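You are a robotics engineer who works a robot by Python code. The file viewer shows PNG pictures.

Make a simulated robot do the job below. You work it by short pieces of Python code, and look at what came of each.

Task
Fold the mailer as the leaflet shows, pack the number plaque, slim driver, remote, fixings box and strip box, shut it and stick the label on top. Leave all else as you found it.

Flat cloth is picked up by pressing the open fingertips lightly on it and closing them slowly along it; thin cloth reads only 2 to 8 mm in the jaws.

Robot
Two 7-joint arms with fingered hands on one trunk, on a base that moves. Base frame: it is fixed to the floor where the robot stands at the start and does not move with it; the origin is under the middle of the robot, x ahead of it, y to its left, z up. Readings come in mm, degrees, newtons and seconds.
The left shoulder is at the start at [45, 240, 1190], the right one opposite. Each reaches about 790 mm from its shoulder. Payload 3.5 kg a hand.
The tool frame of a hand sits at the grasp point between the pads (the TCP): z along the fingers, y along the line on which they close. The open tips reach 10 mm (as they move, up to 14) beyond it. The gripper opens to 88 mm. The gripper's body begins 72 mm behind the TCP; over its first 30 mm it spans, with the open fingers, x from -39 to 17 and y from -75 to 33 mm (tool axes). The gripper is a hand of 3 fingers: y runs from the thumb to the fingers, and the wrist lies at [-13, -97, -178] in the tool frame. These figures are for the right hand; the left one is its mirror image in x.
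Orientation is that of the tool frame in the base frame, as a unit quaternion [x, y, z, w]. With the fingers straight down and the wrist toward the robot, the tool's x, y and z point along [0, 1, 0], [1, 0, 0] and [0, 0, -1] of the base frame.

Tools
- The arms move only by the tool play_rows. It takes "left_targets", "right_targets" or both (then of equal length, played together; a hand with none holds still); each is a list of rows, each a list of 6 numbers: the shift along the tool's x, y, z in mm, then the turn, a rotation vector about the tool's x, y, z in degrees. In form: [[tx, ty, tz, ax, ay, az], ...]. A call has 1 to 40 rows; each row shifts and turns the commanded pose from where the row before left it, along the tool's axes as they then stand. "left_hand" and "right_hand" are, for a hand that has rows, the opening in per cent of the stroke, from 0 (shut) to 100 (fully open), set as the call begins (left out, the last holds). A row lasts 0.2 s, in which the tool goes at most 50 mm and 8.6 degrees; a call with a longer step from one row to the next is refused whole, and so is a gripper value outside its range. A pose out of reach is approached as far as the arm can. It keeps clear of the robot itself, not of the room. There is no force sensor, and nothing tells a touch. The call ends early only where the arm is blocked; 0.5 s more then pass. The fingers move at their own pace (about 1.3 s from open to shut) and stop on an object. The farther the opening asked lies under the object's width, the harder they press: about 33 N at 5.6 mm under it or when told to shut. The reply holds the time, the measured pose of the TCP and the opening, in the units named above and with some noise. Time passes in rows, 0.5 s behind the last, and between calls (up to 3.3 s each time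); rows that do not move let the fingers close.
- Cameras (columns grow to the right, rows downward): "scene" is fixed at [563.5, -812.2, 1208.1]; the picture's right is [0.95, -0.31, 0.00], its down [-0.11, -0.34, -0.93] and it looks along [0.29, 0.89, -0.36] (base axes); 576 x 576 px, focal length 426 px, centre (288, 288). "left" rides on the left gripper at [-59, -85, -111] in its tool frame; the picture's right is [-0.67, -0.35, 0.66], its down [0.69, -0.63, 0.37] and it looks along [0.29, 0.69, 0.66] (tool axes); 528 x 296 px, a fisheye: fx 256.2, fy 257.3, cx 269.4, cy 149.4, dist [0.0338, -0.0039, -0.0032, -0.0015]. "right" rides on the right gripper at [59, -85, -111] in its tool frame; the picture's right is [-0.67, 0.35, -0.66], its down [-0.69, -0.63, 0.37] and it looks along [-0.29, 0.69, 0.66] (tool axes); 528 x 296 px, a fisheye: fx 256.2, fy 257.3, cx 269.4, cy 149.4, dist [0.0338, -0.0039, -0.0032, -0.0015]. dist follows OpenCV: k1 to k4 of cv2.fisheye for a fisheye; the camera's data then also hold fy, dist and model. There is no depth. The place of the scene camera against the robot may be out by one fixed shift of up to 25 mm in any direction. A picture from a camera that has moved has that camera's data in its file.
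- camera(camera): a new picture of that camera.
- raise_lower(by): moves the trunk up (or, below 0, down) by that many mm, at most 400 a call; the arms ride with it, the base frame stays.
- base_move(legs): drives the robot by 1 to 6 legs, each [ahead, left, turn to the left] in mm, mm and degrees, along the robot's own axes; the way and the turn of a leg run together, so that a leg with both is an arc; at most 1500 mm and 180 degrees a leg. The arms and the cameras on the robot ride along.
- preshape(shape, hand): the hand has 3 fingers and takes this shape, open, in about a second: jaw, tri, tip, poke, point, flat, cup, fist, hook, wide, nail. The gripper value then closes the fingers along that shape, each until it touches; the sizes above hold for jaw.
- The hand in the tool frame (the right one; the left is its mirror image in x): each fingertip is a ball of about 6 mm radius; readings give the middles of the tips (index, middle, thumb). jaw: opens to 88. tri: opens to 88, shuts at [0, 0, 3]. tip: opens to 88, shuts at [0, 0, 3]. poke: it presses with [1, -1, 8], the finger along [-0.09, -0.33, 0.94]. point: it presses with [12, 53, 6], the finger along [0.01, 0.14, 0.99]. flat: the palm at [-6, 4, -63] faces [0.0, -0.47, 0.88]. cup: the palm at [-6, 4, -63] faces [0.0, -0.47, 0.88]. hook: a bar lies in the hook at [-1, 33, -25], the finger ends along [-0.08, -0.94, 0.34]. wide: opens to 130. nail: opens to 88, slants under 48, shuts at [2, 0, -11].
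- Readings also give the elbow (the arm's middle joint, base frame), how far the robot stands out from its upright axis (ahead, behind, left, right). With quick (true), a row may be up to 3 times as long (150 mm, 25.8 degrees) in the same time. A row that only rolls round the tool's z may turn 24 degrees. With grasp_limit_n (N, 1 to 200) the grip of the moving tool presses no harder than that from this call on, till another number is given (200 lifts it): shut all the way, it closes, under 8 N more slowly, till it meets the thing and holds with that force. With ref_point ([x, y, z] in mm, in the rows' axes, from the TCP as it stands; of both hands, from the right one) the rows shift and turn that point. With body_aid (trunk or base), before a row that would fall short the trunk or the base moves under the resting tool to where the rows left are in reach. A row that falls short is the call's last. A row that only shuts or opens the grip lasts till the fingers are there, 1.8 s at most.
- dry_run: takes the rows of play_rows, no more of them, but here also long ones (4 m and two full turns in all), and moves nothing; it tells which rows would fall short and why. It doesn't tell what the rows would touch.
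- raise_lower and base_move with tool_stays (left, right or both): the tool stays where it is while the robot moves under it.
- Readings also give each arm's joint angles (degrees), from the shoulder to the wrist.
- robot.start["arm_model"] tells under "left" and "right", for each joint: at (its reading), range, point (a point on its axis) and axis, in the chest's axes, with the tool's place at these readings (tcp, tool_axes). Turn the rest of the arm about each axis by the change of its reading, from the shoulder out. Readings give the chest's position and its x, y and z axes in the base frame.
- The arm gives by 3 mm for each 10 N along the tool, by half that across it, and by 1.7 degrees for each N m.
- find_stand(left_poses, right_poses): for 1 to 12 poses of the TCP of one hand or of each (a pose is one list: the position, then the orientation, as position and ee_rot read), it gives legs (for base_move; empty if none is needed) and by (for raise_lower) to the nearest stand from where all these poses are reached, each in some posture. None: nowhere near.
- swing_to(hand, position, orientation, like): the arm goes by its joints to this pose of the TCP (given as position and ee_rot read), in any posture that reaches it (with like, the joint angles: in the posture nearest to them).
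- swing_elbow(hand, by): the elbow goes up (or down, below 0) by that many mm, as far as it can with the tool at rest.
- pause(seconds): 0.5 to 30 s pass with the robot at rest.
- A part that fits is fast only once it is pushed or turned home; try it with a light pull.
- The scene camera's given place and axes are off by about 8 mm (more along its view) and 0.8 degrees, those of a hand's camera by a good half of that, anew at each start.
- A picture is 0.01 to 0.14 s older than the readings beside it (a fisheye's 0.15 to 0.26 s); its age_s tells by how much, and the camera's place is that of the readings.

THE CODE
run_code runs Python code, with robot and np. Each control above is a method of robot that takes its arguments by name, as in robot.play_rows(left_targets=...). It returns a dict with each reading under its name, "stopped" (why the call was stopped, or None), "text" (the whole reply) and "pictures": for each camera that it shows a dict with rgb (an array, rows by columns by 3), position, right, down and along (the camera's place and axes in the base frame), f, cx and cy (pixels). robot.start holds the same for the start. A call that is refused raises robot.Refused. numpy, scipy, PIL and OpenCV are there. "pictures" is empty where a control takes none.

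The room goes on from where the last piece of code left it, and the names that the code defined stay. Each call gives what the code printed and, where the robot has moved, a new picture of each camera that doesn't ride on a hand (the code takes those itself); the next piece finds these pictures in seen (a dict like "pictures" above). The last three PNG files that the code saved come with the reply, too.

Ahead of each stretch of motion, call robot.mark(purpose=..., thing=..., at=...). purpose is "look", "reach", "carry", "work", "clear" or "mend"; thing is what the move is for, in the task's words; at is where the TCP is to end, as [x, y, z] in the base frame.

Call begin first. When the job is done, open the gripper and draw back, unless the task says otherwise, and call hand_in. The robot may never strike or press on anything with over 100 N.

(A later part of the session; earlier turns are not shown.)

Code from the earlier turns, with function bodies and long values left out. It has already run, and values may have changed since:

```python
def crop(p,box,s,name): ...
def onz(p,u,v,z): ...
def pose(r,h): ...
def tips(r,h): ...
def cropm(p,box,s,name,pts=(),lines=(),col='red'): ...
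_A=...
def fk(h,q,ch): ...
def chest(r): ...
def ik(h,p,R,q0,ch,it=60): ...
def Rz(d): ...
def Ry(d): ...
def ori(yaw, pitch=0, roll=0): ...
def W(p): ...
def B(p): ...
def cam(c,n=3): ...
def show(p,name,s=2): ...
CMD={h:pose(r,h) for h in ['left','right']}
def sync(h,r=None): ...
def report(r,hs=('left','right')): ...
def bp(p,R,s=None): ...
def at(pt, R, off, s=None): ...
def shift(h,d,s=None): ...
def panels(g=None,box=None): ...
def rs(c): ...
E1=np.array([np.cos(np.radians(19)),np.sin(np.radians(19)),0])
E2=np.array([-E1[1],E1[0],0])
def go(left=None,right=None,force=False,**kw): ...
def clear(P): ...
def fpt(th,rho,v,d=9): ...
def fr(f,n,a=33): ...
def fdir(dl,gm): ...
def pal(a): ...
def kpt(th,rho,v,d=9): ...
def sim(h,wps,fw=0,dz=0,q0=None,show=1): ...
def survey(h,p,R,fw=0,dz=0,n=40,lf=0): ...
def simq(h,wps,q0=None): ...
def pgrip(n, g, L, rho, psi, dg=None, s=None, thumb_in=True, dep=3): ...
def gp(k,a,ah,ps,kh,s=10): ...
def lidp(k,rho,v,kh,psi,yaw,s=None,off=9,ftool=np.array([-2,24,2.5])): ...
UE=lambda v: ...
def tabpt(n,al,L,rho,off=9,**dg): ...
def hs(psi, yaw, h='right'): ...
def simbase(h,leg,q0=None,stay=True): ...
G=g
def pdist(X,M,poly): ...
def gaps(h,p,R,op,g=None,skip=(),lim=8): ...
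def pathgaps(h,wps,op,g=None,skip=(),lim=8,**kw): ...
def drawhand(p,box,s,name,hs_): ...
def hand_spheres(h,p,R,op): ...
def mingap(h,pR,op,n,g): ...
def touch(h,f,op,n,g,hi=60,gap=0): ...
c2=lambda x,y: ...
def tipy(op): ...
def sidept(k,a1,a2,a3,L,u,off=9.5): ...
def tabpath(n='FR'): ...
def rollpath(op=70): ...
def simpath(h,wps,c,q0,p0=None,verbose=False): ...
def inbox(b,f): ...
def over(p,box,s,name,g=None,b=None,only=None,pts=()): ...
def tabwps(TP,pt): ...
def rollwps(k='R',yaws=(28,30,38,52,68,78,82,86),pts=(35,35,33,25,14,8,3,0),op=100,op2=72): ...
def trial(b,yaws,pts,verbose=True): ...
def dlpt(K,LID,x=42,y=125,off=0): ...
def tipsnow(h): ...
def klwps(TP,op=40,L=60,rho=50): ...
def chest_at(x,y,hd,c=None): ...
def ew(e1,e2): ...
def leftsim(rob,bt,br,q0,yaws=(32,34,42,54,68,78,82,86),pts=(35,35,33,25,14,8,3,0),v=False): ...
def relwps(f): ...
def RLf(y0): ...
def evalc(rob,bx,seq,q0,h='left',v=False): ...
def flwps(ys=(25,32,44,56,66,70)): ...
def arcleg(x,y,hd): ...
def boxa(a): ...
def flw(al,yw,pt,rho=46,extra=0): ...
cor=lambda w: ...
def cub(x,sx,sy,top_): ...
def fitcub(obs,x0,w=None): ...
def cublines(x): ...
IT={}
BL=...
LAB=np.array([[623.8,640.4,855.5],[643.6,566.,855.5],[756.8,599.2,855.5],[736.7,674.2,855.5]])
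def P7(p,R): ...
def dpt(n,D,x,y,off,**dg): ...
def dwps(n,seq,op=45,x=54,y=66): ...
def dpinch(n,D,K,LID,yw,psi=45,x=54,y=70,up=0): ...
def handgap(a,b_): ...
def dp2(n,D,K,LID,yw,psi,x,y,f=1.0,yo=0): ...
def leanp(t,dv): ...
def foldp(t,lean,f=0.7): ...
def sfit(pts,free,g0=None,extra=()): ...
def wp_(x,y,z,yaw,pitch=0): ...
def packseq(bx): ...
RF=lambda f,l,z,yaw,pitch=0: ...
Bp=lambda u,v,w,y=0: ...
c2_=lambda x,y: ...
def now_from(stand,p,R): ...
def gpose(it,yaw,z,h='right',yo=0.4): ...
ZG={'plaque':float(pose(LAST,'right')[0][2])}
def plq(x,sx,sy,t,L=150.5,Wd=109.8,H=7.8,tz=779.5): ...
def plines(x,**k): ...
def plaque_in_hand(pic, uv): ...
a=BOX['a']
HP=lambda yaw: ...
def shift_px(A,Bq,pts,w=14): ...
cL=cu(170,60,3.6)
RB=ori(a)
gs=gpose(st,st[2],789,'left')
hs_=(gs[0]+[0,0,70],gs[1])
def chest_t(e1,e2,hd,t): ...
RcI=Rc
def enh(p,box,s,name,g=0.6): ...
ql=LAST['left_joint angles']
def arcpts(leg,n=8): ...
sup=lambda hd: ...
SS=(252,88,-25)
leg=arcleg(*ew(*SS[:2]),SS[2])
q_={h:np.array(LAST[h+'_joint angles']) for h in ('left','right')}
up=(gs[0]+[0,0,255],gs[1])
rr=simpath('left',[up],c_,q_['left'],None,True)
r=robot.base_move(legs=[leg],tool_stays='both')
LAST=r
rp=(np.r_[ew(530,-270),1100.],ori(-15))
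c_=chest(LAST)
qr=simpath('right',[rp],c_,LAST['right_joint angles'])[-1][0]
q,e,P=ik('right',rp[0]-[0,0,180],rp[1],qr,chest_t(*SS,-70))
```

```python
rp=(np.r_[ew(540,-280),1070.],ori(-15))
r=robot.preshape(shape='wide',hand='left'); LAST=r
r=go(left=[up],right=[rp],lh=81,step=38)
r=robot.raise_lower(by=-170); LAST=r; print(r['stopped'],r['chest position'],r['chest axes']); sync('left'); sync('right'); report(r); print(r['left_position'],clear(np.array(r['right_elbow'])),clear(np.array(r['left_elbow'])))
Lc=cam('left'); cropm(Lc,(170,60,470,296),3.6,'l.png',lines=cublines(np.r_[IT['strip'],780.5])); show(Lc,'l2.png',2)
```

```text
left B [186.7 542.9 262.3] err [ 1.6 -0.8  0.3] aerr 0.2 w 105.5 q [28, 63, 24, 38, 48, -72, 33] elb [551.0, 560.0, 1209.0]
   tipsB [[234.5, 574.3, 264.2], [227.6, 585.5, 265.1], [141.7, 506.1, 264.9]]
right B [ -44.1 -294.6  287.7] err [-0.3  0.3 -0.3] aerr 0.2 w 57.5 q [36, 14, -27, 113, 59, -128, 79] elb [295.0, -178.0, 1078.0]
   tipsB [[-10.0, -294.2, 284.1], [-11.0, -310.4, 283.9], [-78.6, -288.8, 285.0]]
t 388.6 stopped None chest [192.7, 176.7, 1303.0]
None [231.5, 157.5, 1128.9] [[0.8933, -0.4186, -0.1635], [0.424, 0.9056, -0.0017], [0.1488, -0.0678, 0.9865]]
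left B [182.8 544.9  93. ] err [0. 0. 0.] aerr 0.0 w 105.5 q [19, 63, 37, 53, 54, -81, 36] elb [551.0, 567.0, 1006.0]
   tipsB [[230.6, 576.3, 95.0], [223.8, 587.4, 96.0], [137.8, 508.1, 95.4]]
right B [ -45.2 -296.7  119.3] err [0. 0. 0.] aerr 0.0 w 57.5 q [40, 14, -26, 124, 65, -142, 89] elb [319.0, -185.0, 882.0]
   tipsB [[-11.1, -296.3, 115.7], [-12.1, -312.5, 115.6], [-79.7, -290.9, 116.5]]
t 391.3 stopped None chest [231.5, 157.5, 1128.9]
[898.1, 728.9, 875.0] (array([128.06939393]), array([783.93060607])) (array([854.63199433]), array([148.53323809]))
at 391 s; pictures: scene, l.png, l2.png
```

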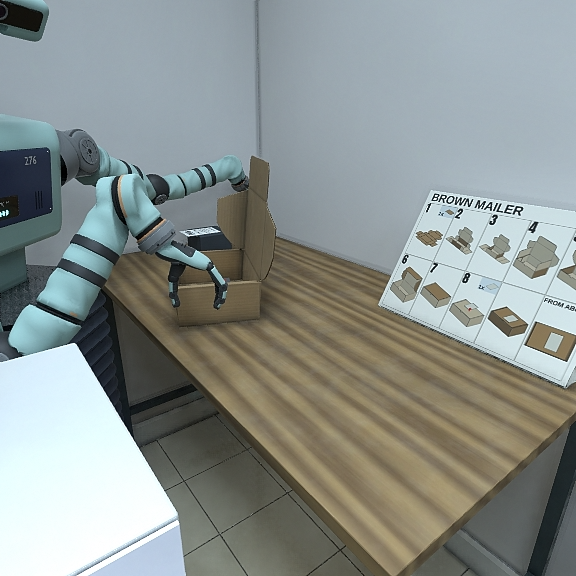

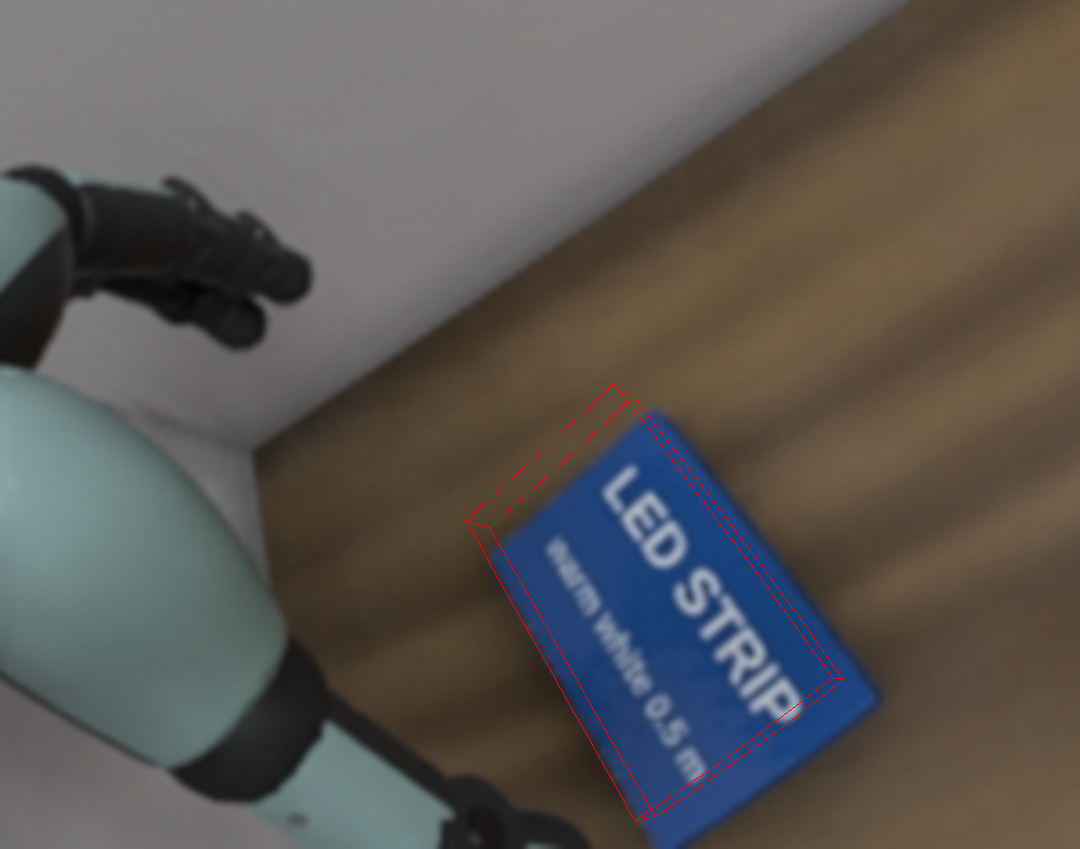

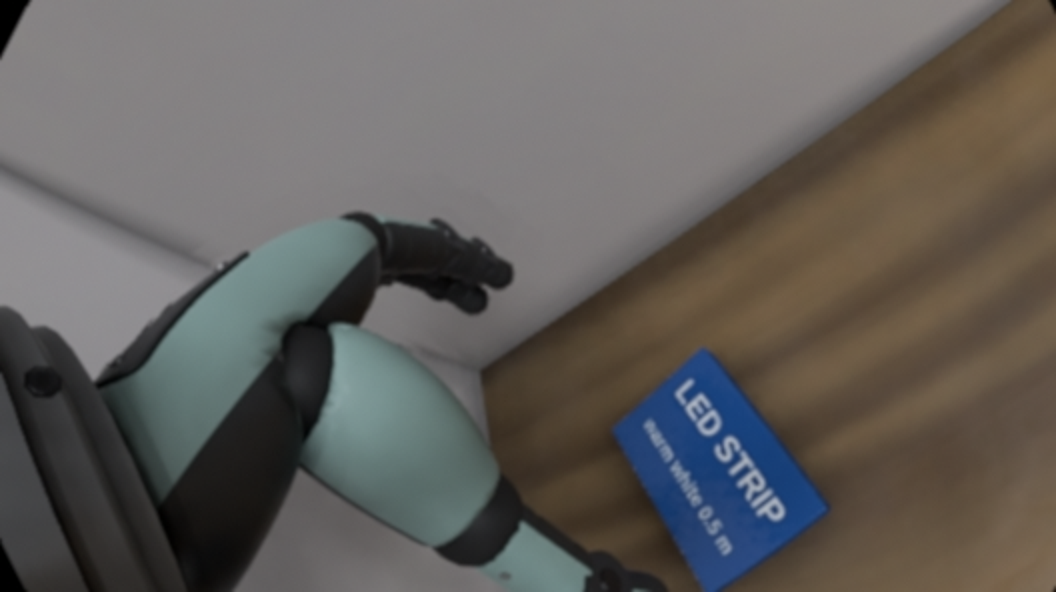

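```python
xs_=fitcub([(Lc,1,1,1,*cL(493,550)),(Lc,1,-1,1,*cL(655,407)),(Lc,-1,-1,1,*cL(875,695))],list(IT['strip'])+[780.5],[1e-3,1e-3,1e-3,.1,.1,2,2]); LcS1=Lc
gs=gpose(xs_,xs_[2],789.5,'left',yo=0)
r=go(left=[(gs[0]+[0,0,22],gs[1],26),gs+(9,)],lh=79)
print(r['left_position'],r['left_fingertips'],[t.round(1) for t in tips(r,'left')])
Lc=cam('left'); cropm(Lc,(170,60,470,296),3.6,'l.png',lines=cublines(xs_))
```

```text
[893.1, 720.4, 33.4, 83.5, 54.1, 10.9, 780.5] res [0.3, 0.3, -0.1, -0.4, -0.1, 0.1]
left B [181.2 535.2   7. ] err [ 1.6  0.6 -0.5] aerr 0.2 w 104.9 q [18, 56, 34, 48, 48, -67, 32] elb [543.0, 555.0, 973.0]
   tipsB [[228.6, 565.8, 8.8], [220.4, 577.4, 8.5], [136.2, 498.5, 9.6]]
t 392.6 stopped None chest [231.7, 157.8, 1131.2]
[895.7, 719.4, 789.0] [[-5.2, 56.2, -1.8], [9.0, 56.8, -1.6], [-1.1, -58.1, -2.5]] [array([945.5, 745.9, 790.8]), array([938.2, 758.1, 790.5]), array([847.7, 686.6, 791.6])]
at 393 s; pictures: scene, l.png
```

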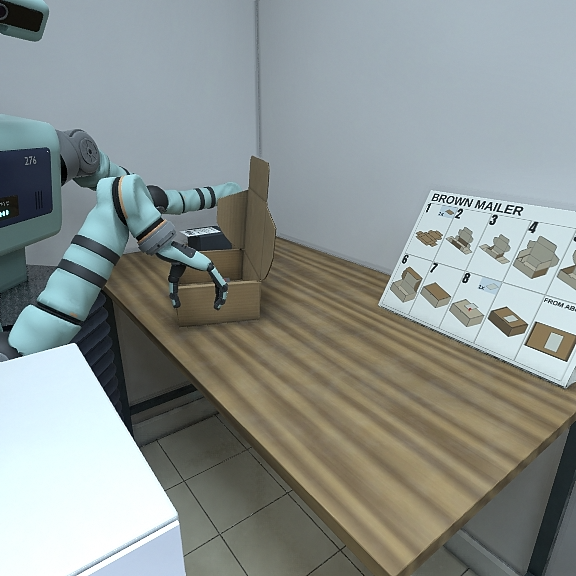

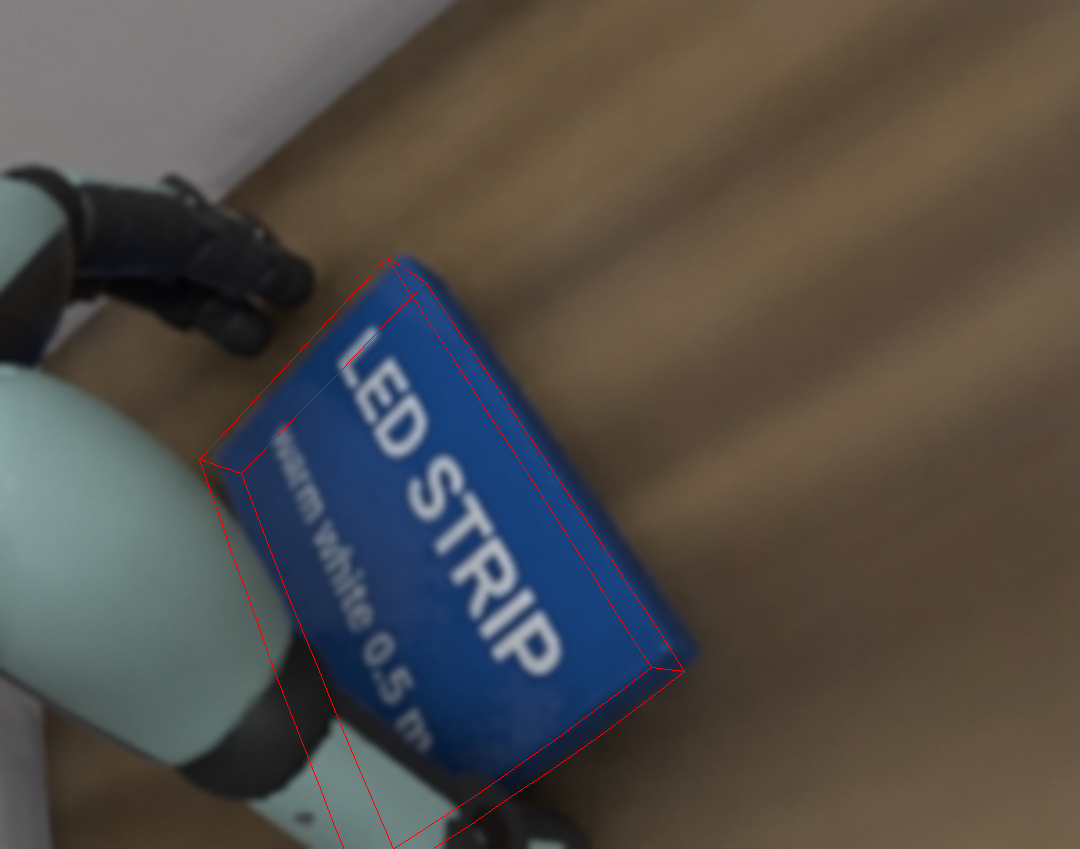

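```python
o1=[(LcS1,1,1,1,*cL(493,550)),(LcS1,1,-1,1,*cL(655,407)),(LcS1,-1,-1,1,*cL(875,695))]
o2=[(Lc,1,-1,1,*cL(405,254)),(Lc,-1,-1,1,*cL(668,652)),(Lc,1,1,1,*cL(214,462)),(Lc,-1,-1,0,*cL(700,656))]
x_=fitcub(o1+o2,xs_,[1e-3,1e-3,1e-3,.02,.02,.1,.01]); x2=fitcub(o2,x_,[1e-3,1e-3,1e-3,.3,.3,.3,.05])
crop(Lc,(240,110,400,290),6,'l.png')
```

```text
[895.1, 723.2, 33.6, 85.8, 57.2, 11.5, 772.8] res [0.3, -0.1, 0.6, -1.7, 0.4, -2.5, -0.4, 1.3, -0.2, 0.7, -0.2, 0.1, -0.1, 0.9]
[895.4, 722.9, 33.4, 85.5, 57.6, 11.3, 773.3] res [0.1, 0.4, 0.1, -0.2, -0.3, -0.4, 0.0, 0.1]
at 393 s; pictures: l.png
```

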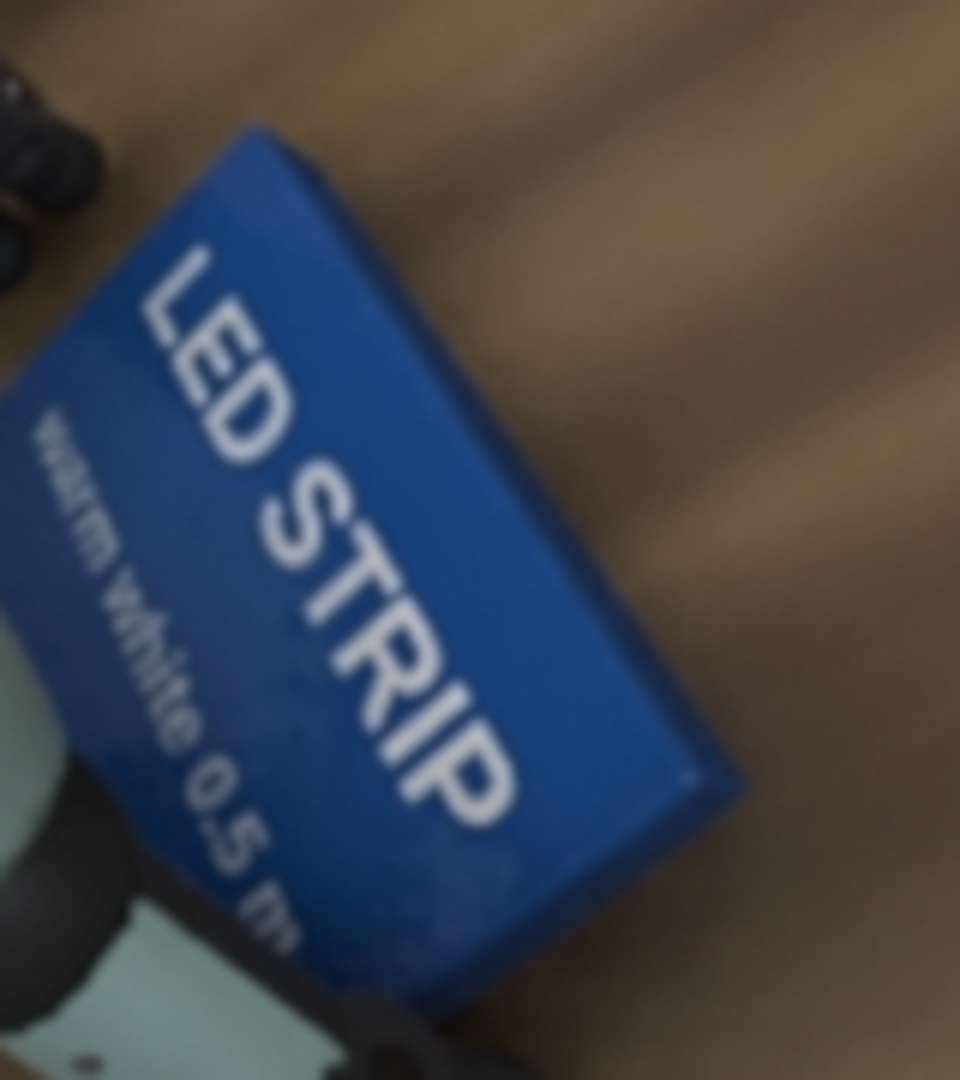

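```python
p0,R0=CMD['left']; e0=pose(LAST,'left')[0]-p0; p1=p0+[0.5,2,-5]
r=go(left=[(p1,R0,5)],quiet=True); print('err',pose(r,'left')[0]-p1,e0)
r=go(left=[(p1,R0)],lh=30,hold=3,grasp_limit_n=12)
print(r['left_position'],r['left_fingertips'],[t.round(1) for t in tips(r,'left')])
Lc=cam('left'); crop(Lc,(170,60,470,296),3.6,'l.png'); LS=Lc
```

```text
err [0.49393539 0.25607038 0.2       ] [ 1.69393539  0.45607038 -0.5       ]
left B [181.  537.    7.5] err [1.1 0.3 5. ] aerr 0.8 w 89.5 q [19, 57, 33, 47, 47, -65, 32] elb [546.0, 553.0, 976.0]
   tipsB [[224.8, 565.0, 7.0], [209.7, 569.8, 6.1], [138.8, 504.4, 7.2]]
t 395.0 stopped None chest [230.7, 156.7, 1128.8]
[895.6, 721.2, 789.5] [[-4.9, 51.8, 1.2], [8.2, 42.8, 2.0], [0.2, -53.3, -0.4]] [array([941.7, 745.4, 789. ]), array([927. , 751.5, 788.1]), array([850.9, 692.2, 789.2])]
at 395 s; pictures: scene, l.png
```

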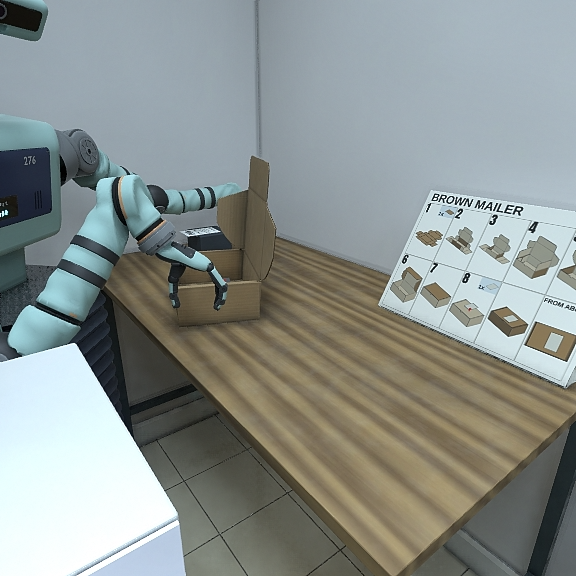

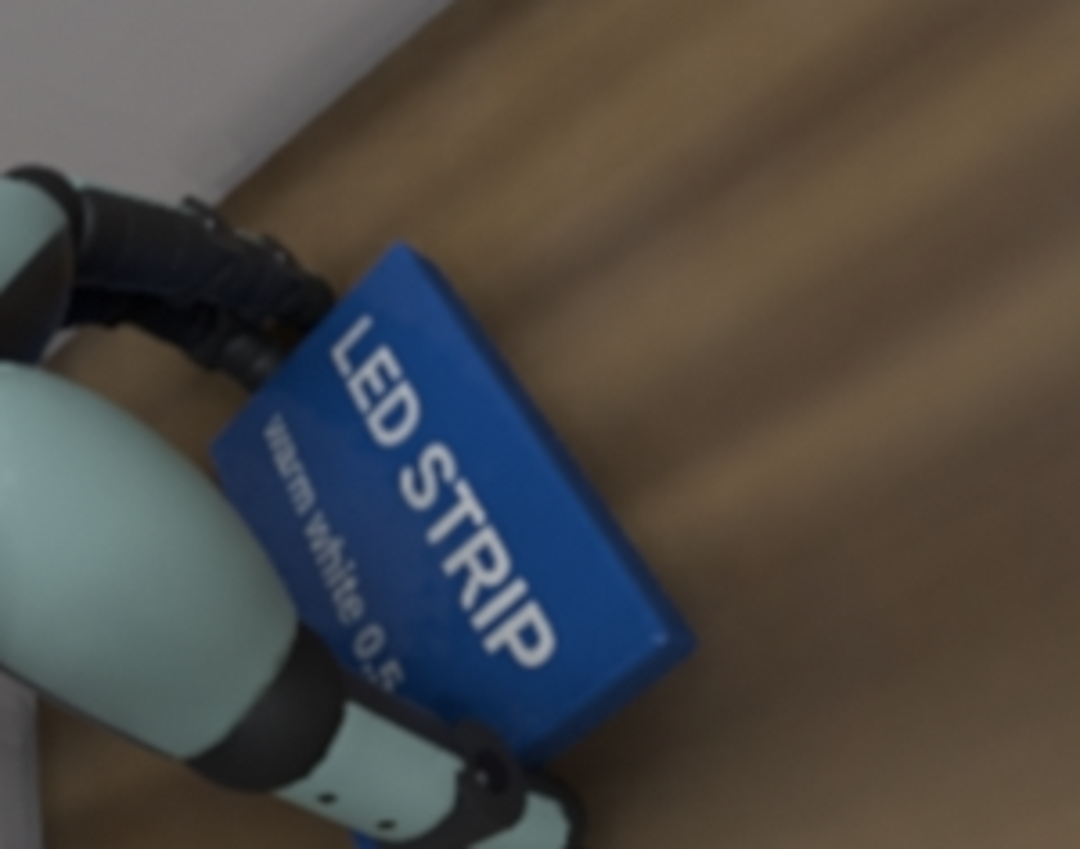

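```python
r=go(left=[(p1+[0,0,5.3],R0,2.7)],lh=30,hold=3,grasp_limit_n=15)
print(r['left_position'],r['left_fingertips'],[t.round(1) for t in tips(r,'left')]); print([W(t).round() for t in tipsnow('left')])
Lc=cam('left'); crop(Lc,(170,60,470,296),3.6,'l.png'); LS=Lc
```

```text
left B [180.2 537.    7.7] err [ 0.3  0.4 -0.1] aerr 0.3 w 77.8 q [19, 57, 33, 47, 48, -66, 32] elb [544.0, 553.0, 977.0]
   tipsB [[218.9, 560.7, 4.9], [208.7, 572.0, 4.4], [142.2, 507.2, 5.9]]
t 396.2 stopped None chest [231.7, 156.6, 1129.7]
[894.8, 721.3, 789.7] [[-5.2, 45.1, 2.9], [10.0, 44.0, 3.3], [-0.2, -48.3, 1.8]] [array([935.4, 741.6, 786.9]), array([926.2, 753.7, 786.4]), array([854.5, 694.7, 787.9])]
[array([936., 741., 786.]), array([927., 753., 786.]), array([855., 695., 787.])]
at 396 s; pictures: scene, l.png
```

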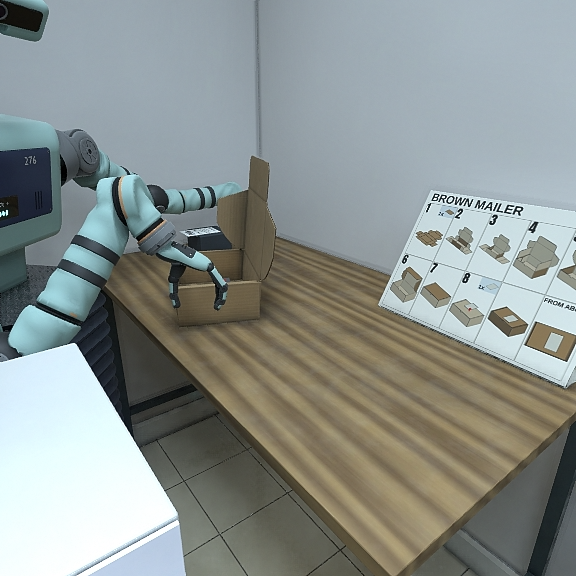

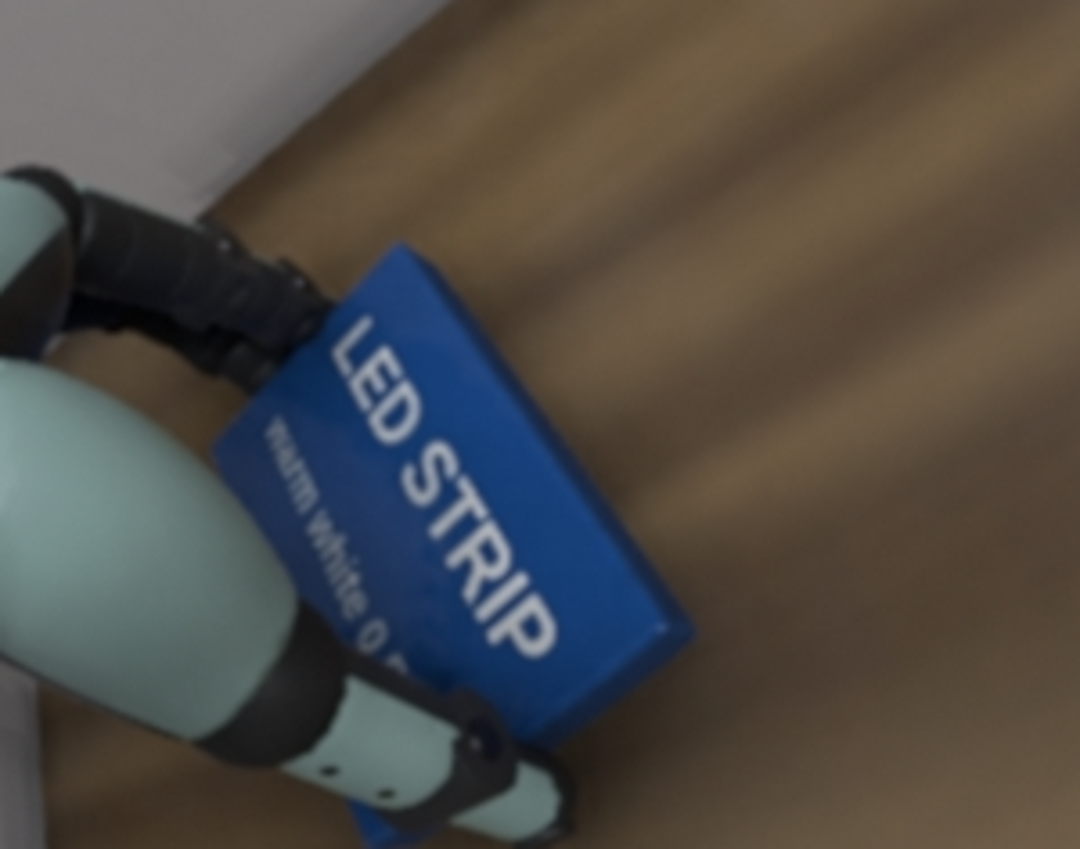

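```python
ZG['strip']=789.7-781.0
robot.mark(purpose='carry',thing='strip box',at=[float(x) for x in W([8,-35,33])])
r=go(left=[shift('left',[0,0,24],8)])
Lc=cam('left',1); sp=shift_px(LS,Lc,[(275,160),(312,232)]); print(sp,r['left_fingertips'])
if r['left_gripper_width']>74 and max(abs(sp[0][0]),abs(sp[0][1]))<3:
    r=robot.raise_lower(by=170); LAST=r; print(r['stopped'],r['chest position']); sync('left'); sync('right'); report(r)
    Lc=cam('left',1); print(shift_px(LS,Lc,[(275,160),(312,232)]))
show(Lc,'l.png',2)
for q,z in [((349,324),805.5),((287,402),805.5),((448,535),805.5),((428,220),806),((377,270),806),((546,408),806)]: print(B(onz(RcI,*c2_(*q),z)).round(1))
```

```text
left B [181.7 536.9  30.6] err [ 1.8  0.2 -1.2] aerr 0.2 w 77.8 q [18, 58, 35, 51, 49, -71, 34] elb [543.0, 559.0, 982.0]
   tipsB [[220.4, 560.6, 27.7], [210.1, 571.9, 27.2], [143.8, 506.9, 28.8]]
t 397.3 stopped None chest [232.1, 157.0, 1129.7]
[(0.75, 0.5, 1.0), (0.5, 0.25, 1.0)] [[-5.2, 45.1, 2.9], [10.0, 44.0, 3.3], [-0.2, -48.3, 1.8]]
None [192.4, 176.0, 1302.4]
left B [181.7 536.3 199.1] err [0. 0. 0.] aerr 0.0 w 77.5 q [27, 57, 29, 34, 39, -64, 28] elb [551.0, 545.0, 1182.0]
   tipsB [[220.5, 559.9, 196.2], [211.3, 571.2, 196.1], [142.6, 505.9, 196.7]]
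right B [ -44.1 -295.7  287.9] err [0. 0. 0.] aerr 0.0 w 57.5 q [30, -3, -16, 113, 45, -130, 62] elb [293.0, -96.0, 1052.0]
   tipsB [[-10.0, -295.3, 284.3], [-11.0, -311.5, 284.1], [-78.6, -289.9, 285.2]]
t 399.9 stopped None chest [192.4, 176.0, 1302.4]
[(1.25, 0.75, 1.0), (1.0, 1.0, 1.0)]
[-2.4  2.2 23.5]
[-44.    1.8  23.5]
[-46.  -79.6  23.5]
[68.6  6.6 24. ]
[26.1  8.3 24. ]
[ 35.4 -96.8  24. ]
at 400 s; pictures: scene, l.png
```

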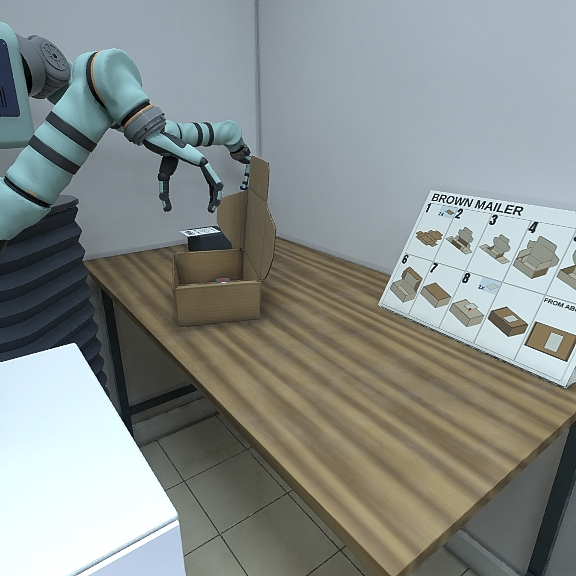

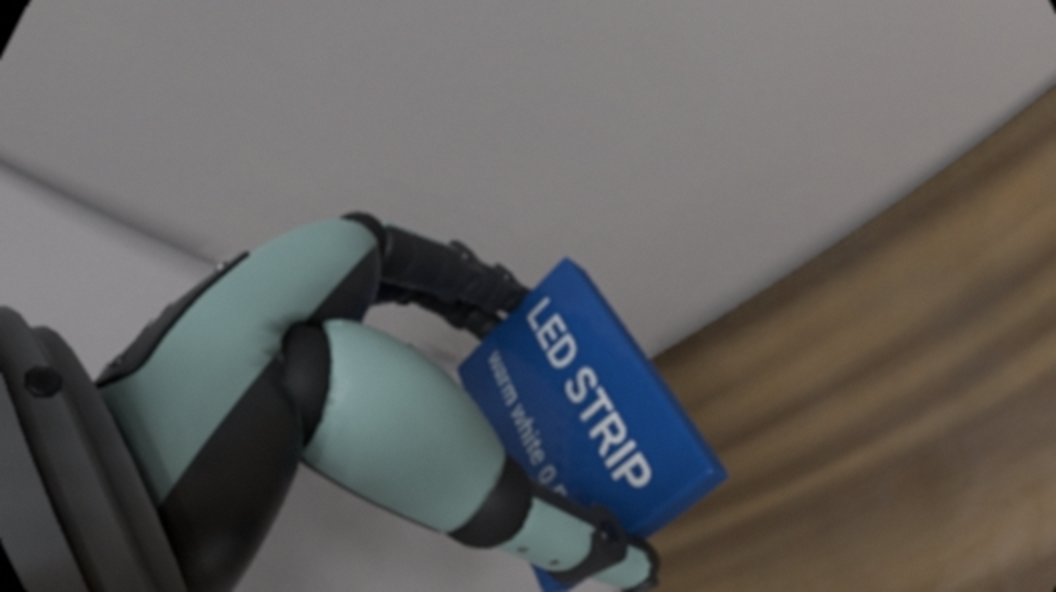

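```python
wl=[(W([30,380,175]),ori(22)),(W([-68,215,140]),ori(6)),(W([-58,75,128]),RB),(W([2,-22,115]),RB),(W([10,-38,75]),RB),(W([10,-38,45]),RB,18)]
pathgaps('left',wl,95,lim=15); simpath('left',wl,chest(LAST),LAST['left_joint angles'],None,True)
print(min(handgap(w,CMD['right']) for w in wl))
r=go(left=wl,step=36)
Lc=cam('left'); over(Lc,(0,0,528,296),2,'l.png')
```

```text
[-11.  31.  35. 107.  47. -92.  50.] [ 362.  546. 1053.] [835. 875. 107.] 0.1
   [-25.  14.  15. 132.  34. -89.  48.] [ 253.  494. 1032.] [799. 723. 107.] 0.0
   [-16.   6.  -4. 129.  19. -93.  50.] [ 278.  429. 1008.] [728. 603. 120.] 0.0
   [  0.  -2.  -9. 111.   9. -93.  55.] [ 345.  355. 1001.] [644. 513. 190.] 0.0
   [  2.  -0. -12. 102.   4. -84.  58.] [ 355.  357. 1002.] [644. 491. 281.] 0.0
   [  2.   1. -13.  96.   2. -78.  60.] [ 358.  364. 1001.] [644. 486. 278.] 0.0
171.2853226998758
left B [ 10.5 -40.5  48.2] err [ 0.5 -2.5  3.2] aerr 0.2 w 81.5 q [6, 13, -24, 97, 10, -84, 75] elb [400.0, 400.0, 1012.0]
   tipsB [[56.1, -45.3, 44.4], [54.4, -30.9, 44.6], [-39.1, -40.6, 45.9]]
t 404.7 stopped None chest [190.5, 174.1, 1301.9]
at 405 s; pictures: scene, l.png
```

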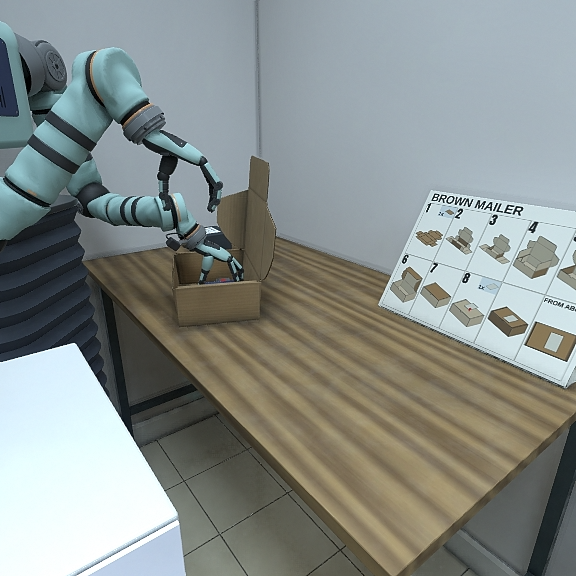

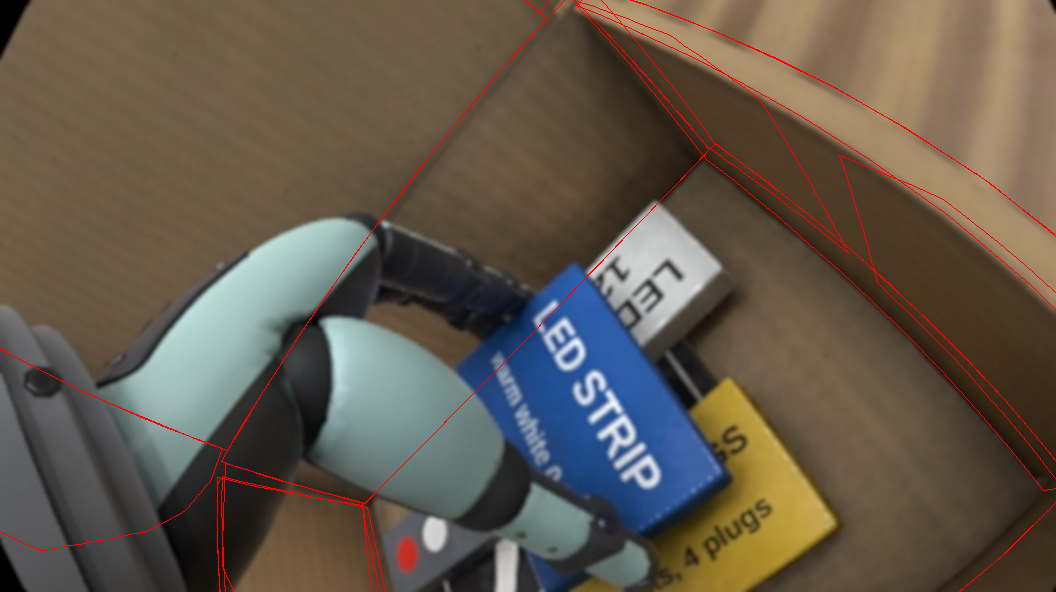

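```python
r=go(left=[shift('left',[0,1,-14],5)])
Lc=cam('left'); over(Lc,(0,0,528,296),2,'l.png'); print(r['left_fingertips'],shift_px(LS,Lc,[(275,160),(312,232)]))
```

```text
left B [ 11.  -39.   36.8] err [ 1.  -2.   5.8] aerr 0.2 w 81.5 q [6, 13, -25, 95, 9, -81, 75] elb [402.0, 404.0, 1009.0]
   tipsB [[56.7, -43.7, 33.0], [55.0, -29.3, 33.2], [-38.6, -39.1, 34.5]]
t 405.6 stopped None chest [190.3, 174.5, 1301.8]
[[-4.9, 45.6, 3.7], [9.5, 44.0, 3.5], [0.1, -49.6, 2.4]] [(4.0, 2.0, 0.99), (4.25, 1.75, 0.99)]
at 406 s; pictures: scene, l.png
```

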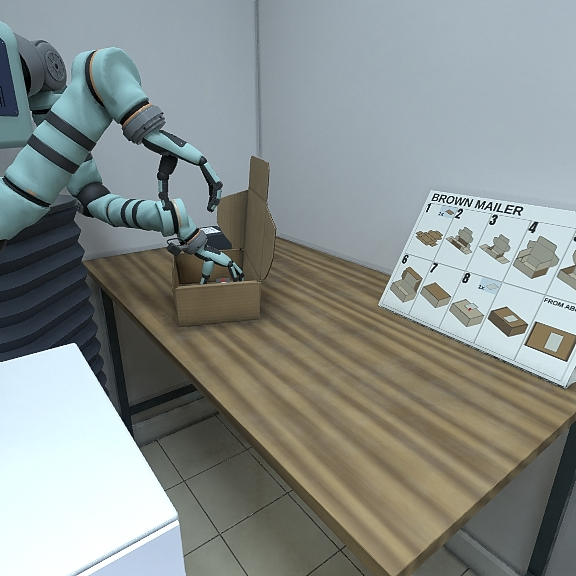

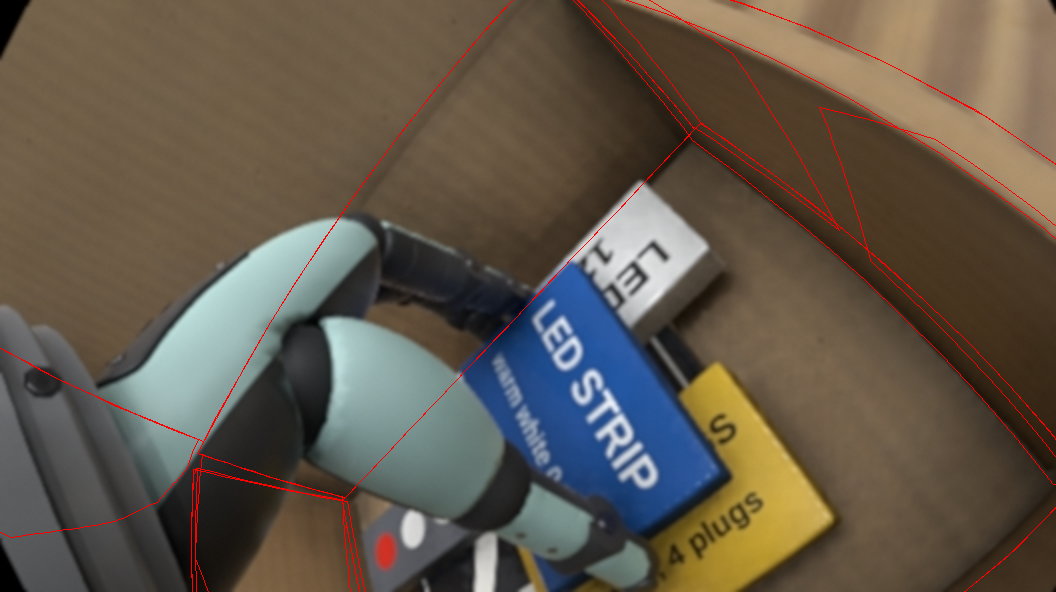

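```python
robot.mark(purpose='clear',thing='strip box',at=[float(x) for x in W([-20,-10,120])])
r=go(left=[shift('left',[0,0,3],1.2),shift('left',[0,0,18],12),(W([4,-36,85]),RB,26)],lh=74,grasp_limit_n=200)
Lc=cam('left'); over(Lc,(0,0,528,296),2,'l.png')
def tpt(T,lean,x,v,off=0,K=84.5):
    M=panels(dict(G,T=T,K=K,LID=90-lean-K))['T'][0]; return B((M@np.r_[x,v,-off,1])[:3])
def tgrip(lean,T,pitch,v=-65,x=24,yaw=0,back=0):
    R=ori(yaw,pitch); return at(tpt(T,lean,x,v),R,[0,0,3+back])
TS=[(6.5,0,10),(15,15,22),(28,42,36),(40,70,52),(50,95,67)]
def drw(seq,op=45,x=58,y=58,f=0.6):
    o=[]
    for D,psi,yw,lean in seq:
        LID=90-lean-84.5; g={'DR':D,'K':84.5,'LID':LID,'T':62}
        fn=lambda of: at(dpt('DR',D,x,y,of,K=84.5,LID=LID),Ry(f*lean)@hs(psi,-yw,'right'),[-2,tipy(op),2.5])
        o.append(fn(touch('right',fn,op,'DR',g,hi=20)))
    return o
DS=[(0,40,0,28),(30,42,15,20),(60,45,32,20),(90,45,45,25),(115,45,38,30),(140,45,20,34)]
wD=drw(DS); print([B(w[0]).round().tolist() for w in wD])
for w,(D,_,_,lean) in zip(wD,DS): print(D,gaps('right',*w,45,{'DR':D,'K':84.5,'LID':5.5-lean,'T':62},lim=20))
wT=[tgrip(6.5,0,10,back=85)]+[tgrip(*t) for t in TS]+[tgrip(30,62,45),tgrip(30,62,45,back=75)]
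for w,t in zip(wT[1:],TS): print(t,B(w[0]).round(),gaps('right',*w,2,{'T':t[1],'K':84.5,'LID':5.5-t[0]},lim=15))
lp=bp([-90,32,44],ori(-6))
print([round(handgap(lp,w)) for w in wT+wD])
pre=(wD[0][0]+Rz(a)@[-5,-55,35],wD[0][1])
for SF in [(200,-13,16),(240,-20,16),(240,20,10)]:
    c_=chest_t(*SF,110); print(SF)
    simpath('right',wT+[pre]+wD,c_,LAST['right_joint angles'],None,True); print(' L'); simpath('left',[lp],c_,LAST['left_joint angles'],None,True)
```

```text
left B [  4.5 -35.4  89.2] err [0.5 0.6 4.2] aerr 0.2 w 94.6 q [4, 12, -22, 106, 14, -93, 74] elb [389.0, 404.0, 1010.0]
   tipsB [[58.5, -40.8, 88.5], [58.7, -26.4, 88.4], [-50.6, -35.5, 90.3]]
t 409.0 stopped None chest [190.8, 174.1, 1302.0]
[[108.0, -178.0, 144.0], [73.0, -168.0, 157.0], [53.0, -145.0, 164.0], [51.0, -113.0, 172.0], [56.0, -90.0, 176.0], [68.0, -74.0, 173.0]]
0 ['DR:index3 -0']
30 ['DR:index3 -0']
60 ['DR:index3 -0']
90 ['DR:index3 -1']
115 ['DR:index3 -1']
140 ['DR:index3 -1']
(6.5, 0, 10) [118. -65. 285.] ['T:index3 -3']
(15, 15, 22) [139. -65. 280.] ['LID:thumb3 15', 'T:middle1 -3']
(28, 42, 36) [169. -65. 265.] ['T:middle1 -3']
(40, 70, 52) [192. -65. 241.] ['T:index1 -3']
(50, 95, 67) [208. -65. 216.] ['LID:thumb3 13', 'T:index1 -3']
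[240, 189, 174, 153, 126, 90, 127, 124, 243, 215, 186, 146, 154, 152]
(200, -13, 16)
   [  52.   -3.  -12.   89.   23. -126.   82.] [ 495.  -46. 1130.] [216. 472. 594.] 0.0
   [  46.    2.  -20.   82.   20. -110.   83.] [ 491.  -79. 1107.] [260. 534. 594.] 0.0
   [ 45.   7. -29.  82.   9. -98.  87.] [ 496. -103. 1103.] [240. 514. 597.] 0.0
   [ 45.  11. -38.  75.  -7. -85.  97.] [ 502. -119. 1104.] [231. 491. 597.] 0.1
   [ 46.  11. -48.  60. -29. -77. 117.] [ 501. -113. 1105.] [230. 470. 598.] 0.1
   [ 52.   0. -55.  25. -50. -78. 150.] [ 492.  -49. 1123.] [237. 464. 601.] 0.2
   [ 41.  10. -40.  73. -22. -80. 103.] [ 487. -119. 1089.] [218. 462. 593.] 0.2
   [ 37.   8. -38.  91. -18. -92.  94.] [ 467. -120. 1073.] [203. 474. 572.] 0.2
   [ 15.  31.  -6.  90.  73. -67.  68.] [ 414. -286. 1060.] [105. 295. 572.] 0.0
   [ 20.  23.  -9.  81.  65. -61.  66.] [ 427. -242. 1050.] [108. 295. 846.] 0.0
   [ 11.  15. -11. 100.  34. -69.  91.] [ 373. -218. 1021.] [102. 297. 776.] 0.0
   [ 11.   0. -12. 103.  10. -85. 110.] [ 346. -145. 1011.] [108. 297. 693.] 0.0
   [ 16. -11. -11.  96.  -4. -96. 123.] [ 350.  -79. 1026.] [169. 344. 629.] 0.0
   [ 20. -11.  -9.  94.   4. -95. 117.] [ 367.  -75. 1032.] [232. 408. 629.] 0.0
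   [ 23.  -4.  -7.  90.  24. -88. 101.] [ 397. -104. 1035.] [200. 405. 634.] 0.0
 L
   [ 20.  21. -43.  89.  31. -63.  40.] [ 235.  399. 1037.] [685. 555. 202.] 0.0
(240, -20, 16)
   [  46.   -7.  -12.   98.   22. -134.   83.] [ 509.  -32. 1108.] [222. 489. 594.] 0.0
   [  40.    0.  -21.   93.   20. -118.   85.] [ 507.  -77. 1083.] [252. 534. 594.] 0.0
   [  39.    7.  -30.   92.   10. -106.   89.] [ 516. -106. 1081.] [231. 514. 597.] 0.0
   [ 40.  13. -40.  86.  -5. -93.  98.] [ 526. -130. 1085.] [220. 491. 597.] 0.0
   [ 41.  14. -50.  73. -26. -85. 116.] [ 528. -131. 1087.] [218. 470. 598.] 0.0
   [ 43.   8. -56.  49. -45. -86. 140.] [ 523.  -97. 1090.] [221. 464. 601.] 0.2
   [ 37.  12. -44.  84. -19. -89. 104.] [ 515. -133. 1075.] [207. 462. 593.] 0.2
   [  33.   10.  -42.   99.  -16. -100.   97.] [ 496. -128. 1062.] [197. 474. 572.] 0.1
   [  9.  36.  -9. 100.  71. -63.  74.] [ 427. -313. 1063.] [ 97. 295. 572.] 0.0
   [ 13.  28. -14.  92.  63. -59.  73.] [ 440. -267. 1047.] [ 99. 295. 846.] 0.0
   [  5.  18. -14. 108.  32. -70.  97.] [ 384. -235. 1017.] [ 88. 297. 776.] 0.0
   [  4.   2. -17. 111.  10. -88. 113.] [ 356. -156. 1004.] [ 91. 297. 693.] 0.0
   [  9. -11. -17. 104.  -4. -99. 125.] [ 357.  -84. 1016.] [155. 344. 629.] 0.0
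   [ 13. -11. -15. 102.   4. -99. 119.] [ 374.  -79. 1020.] [222. 408. 629.] 0.0
   [ 16.  -4. -11.  99.  24. -92. 104.] [ 406. -109. 1021.] [188. 405. 634.] 0.0
 L
   [ 13.  23. -44.  98.  28. -65.  43.] [ 240.  410. 1030.] [678. 555. 195.] 0.0
(240, 20, 10)
   [  48.   -5.  -14.   96.   25. -129.   79.] [ 495.  -28. 1114.] [234. 483. 594.] 0.0
   [  42.    1.  -22.   90.   22. -112.   81.] [ 488.  -67. 1092.] [260. 534. 594.] 0.0
   [ 41.   7. -31.  89.  11. -99.  84.] [ 492.  -95. 1089.] [237. 514. 597.] 0.0
   [ 41.  12. -41.  83.  -6. -85.  94.] [ 497. -115. 1091.] [225. 491. 597.] 0.1
   [ 42.  12. -50.  69. -30. -76. 114.] [ 497. -113. 1091.] [223. 470. 598.] 0.1
   [ 46.   5. -56.  43. -51. -78. 142.] [ 496.  -71. 1098.] [227. 464. 601.] 0.2
   [ 38.  11. -43.  81. -21. -80. 100.] [ 482. -115. 1078.] [212. 462. 593.] 0.3
   [ 34.   9. -41.  98. -17. -91.  91.] [ 462. -114. 1062.] [201. 474. 572.] 0.2
   [ 16.  34. -10.  90.  78. -66.  65.] [ 409. -274. 1068.] [114. 295. 572.] 0.0
   [ 20.  26. -14.  83.  70. -61.  63.] [ 422. -231. 1054.] [117. 295. 846.] 0.0
   [ 10.  19. -15. 102.  39. -68.  90.] [ 368. -212. 1025.] [111. 297. 776.] 0.0
   [  8.   4. -17. 108.  15. -85. 109.] [ 343. -138. 1008.] [116. 297. 693.] 0.0
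   [ 12.  -8. -17. 102.   1. -97. 122.] [ 347.  -69. 1017.] [175. 344. 629.] 0.0
   [ 16.  -8. -15. 100.   9. -97. 116.] [ 364.  -65. 1023.] [239. 408. 629.] 0.0
   [ 20.  -1. -12.  95.  29. -90. 100.] [ 395.  -95. 1027.] [205. 405. 634.] 0.0
 L
   [ 11.  21. -43.  99.  23. -69.  49.] [ 253.  433. 1023.] [709. 555. 178.] 0.0
at 409 s; pictures: scene, l.png
```

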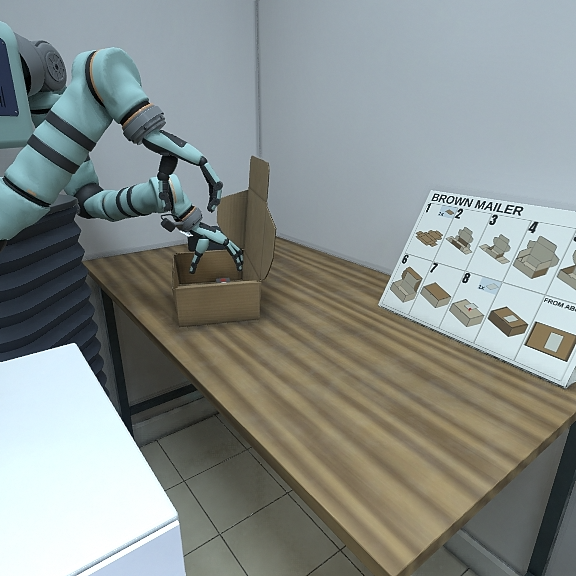

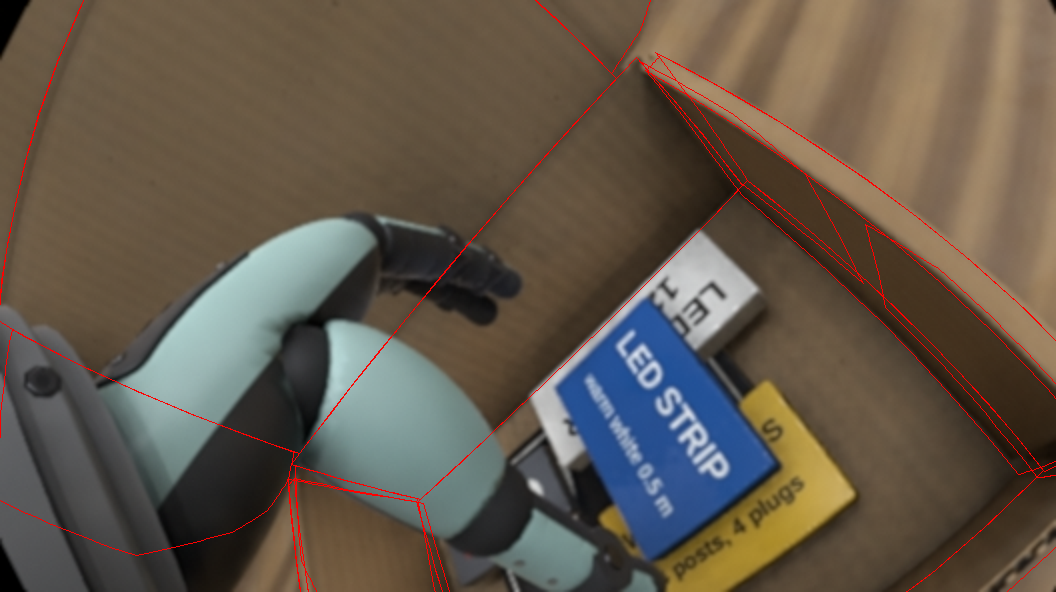

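```python
print(np.round(LAB,1),BL)
def thumbtop(yaw,down):
    z=np.array([np.cos(np.radians(down)),0,-np.sin(np.radians(down))]); y=np.array([-np.sin(np.radians(down)),0,-np.cos(np.radians(down))])
    return Rz(yaw)@np.array([np.cross(y,z),y,z]).T
lg=(np.array([648,607.4,856.]),thumbtop(16.3,0))
rng_=np.random.default_rng(0)
def allsols(h,p,R,c_,n=60):
    o=[]; rg=_A[h]['rng']
    for i in range(n):
        q,e,P=ik(h,p,R,rng_.uniform(rg[:,0]*0.8,rg[:,1]*0.8),c_,80)
        if e<1: o.append((q,P))
    return o
for SF in [(245,45,8),(200,20,10)]:
    c_=chest_t(*SF,110); print(SF)
    so=allsols('left',*lg,c_); so.sort(key=lambda s:-clear(s[1][3])[1][0])
    for q,P in so[::max(1,len(so)//8)]:
        rr=simpath('left',[(lg[0]+[-40,-12,40],lg[1]),(W([-90,200,170]),thumbtop(5,5)),(W([-44,0,125]),thumbtop(a,15))],c_,q)
        print(q.round(),P[3].round(),clear(P[3])[1].round(),'->',rr[-1][0].round(),[round(x[2][2]) for x in rr],round(max(x[3] for x in rr),1))
```

```text
[[623.8 640.4 855.5]
 [643.6 566.  855.5]
 [756.8 599.2 855.5]
 [736.7 674.2 855.5]] [720.09402374 628.99314079  15.25482795 106.56038055 116.63909979
  73.48312884]
(245, 45, 8)
[ 52. -16. 112.  81.  32. -64.  98.] [ 422.  306. 1100.] [353.] -> [ 120.  -22.  146.  143.  161.  117. -132.] [144, 144, 192] 827.9
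[ 66.  -6. 139.  81.  26. -68.  79.] [ 468.  338. 1151.] [338.] -> [ 120.  -22.  146.  143.  161.  117. -132.] [144, 144, 192] 827.9
[ 12.  -8.  43.  81.  36. -47. 145.] [ 278.  350. 1012.] [264.] -> [-14. -22. -13. 103.  -7. -67. 171.] [144, 144, 284] 112.8
[  3.   8.  18.  80.  32. -38. 171.] [ 230.  417. 1008.] [186.] -> [-14. -22. -13. 103.  -7. -67. 171.] [144, 144, 284] 112.8
[  69.   46. -146.   80.   -6.  -58.    6.] [ 434.  554. 1236.] [122.] -> [  86.   15. -126.  103.   42.  -71.  -27.] [91, 91, 154] 0.2
[  45.   60. -100.   81.  -14.  -45.  -32.] [ 341.  610. 1195.] [39.] -> [ 58.  27. -96. 104.  38. -84. -57.] [7, 7, 47] 0.0
[  9.  47. -35.  80. 163.  31.  63.] [ 231.  575. 1091.] [36.] -> [ 25.  20. -61. 104. 152.  89.  34.] [1, 0, 29] 0.0
[ 14.  52. -47.  81.  -7. -33. -84.] [ 248.  594. 1114.] [25.] -> [ 25.  20. -61. 103.  25. -89. -94.] [-11, -11, 24] 0.0
[ 20.  56. -58.  81. -10. -35. -71.] [ 265.  604. 1134.] [20.] -> [ 32.  23. -68. 104.  28. -89. -86.] [-15, -15, 19] 0.0
(200, 20, 10)
[ 47.  -9.  98.  66.  28. -55. 105.] [ 372.  315. 1087.] [328.] -> [111. -22. 146. 143. 102. -89.  83.] [144, 144, 220] 732.0
[ 39.  -9.  83.  66.  31. -53. 115.] [ 347.  317. 1066.] [318.] -> [ -3. -22.  -4.  98.  -2. -71. 171.] [144, 144, 285] 97.7
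[ 68.   4. 146.  65.  13. -58.  71.] [ 433.  360. 1167.] [306.] -> [111. -22. 146. 143. 102. -89.  83.] [144, 144, 220] 732.0
[ 31.  -7.  67.  66.  34. -49. 125.] [ 319.  327. 1047.] [300.] -> [ -3. -22.  -4.  98.  -2. -71. 171.] [144, 144, 285] 97.7
[  68.   43. -146.   65.  -15.  -45.   10.] [ 390.  511. 1223.] [149.] -> [  92.   15. -134.   98.   36.  -57.  -26.] [117, 117, 175] 0.3
[  58.   52. -121.   66.  -20.  -37.  -13.] [ 348.  545. 1207.] [103.] -> [  79.   25. -118.   99.   38.  -65.  -45.] [67, 67, 108] 0.0
[  20.   46.  -42.   66.    4.  -22. -106.] [ 236.  536. 1103.] [75.] -> [  27.   21.  -56.   99.   27.  -82. -104.] [32, 30, 51] 0.0
[ 23.  48. -49.  66.  -1. -22. -95.] [ 243.  544. 1114.] [70.] -> [ 32.  24. -62.  99.  29. -81. -97.] [26, 23, 43] 0.0
[ 26.  51. -57.  66.  -7. -23. -83.] [ 253.  551. 1127.] [66.] -> [ 38.  27. -69.  99.  32. -80. -90.] [22, 20, 39] 0.1
[ 33.  54. -71.  66. -14. -25. -64.] [ 270.  559. 1148.] [65.] -> [ 47.  30. -80.  99.  34. -77. -79.] [22, 21, 42] 0.1
at 409 s; pictures: none, as the robot has not moved
```

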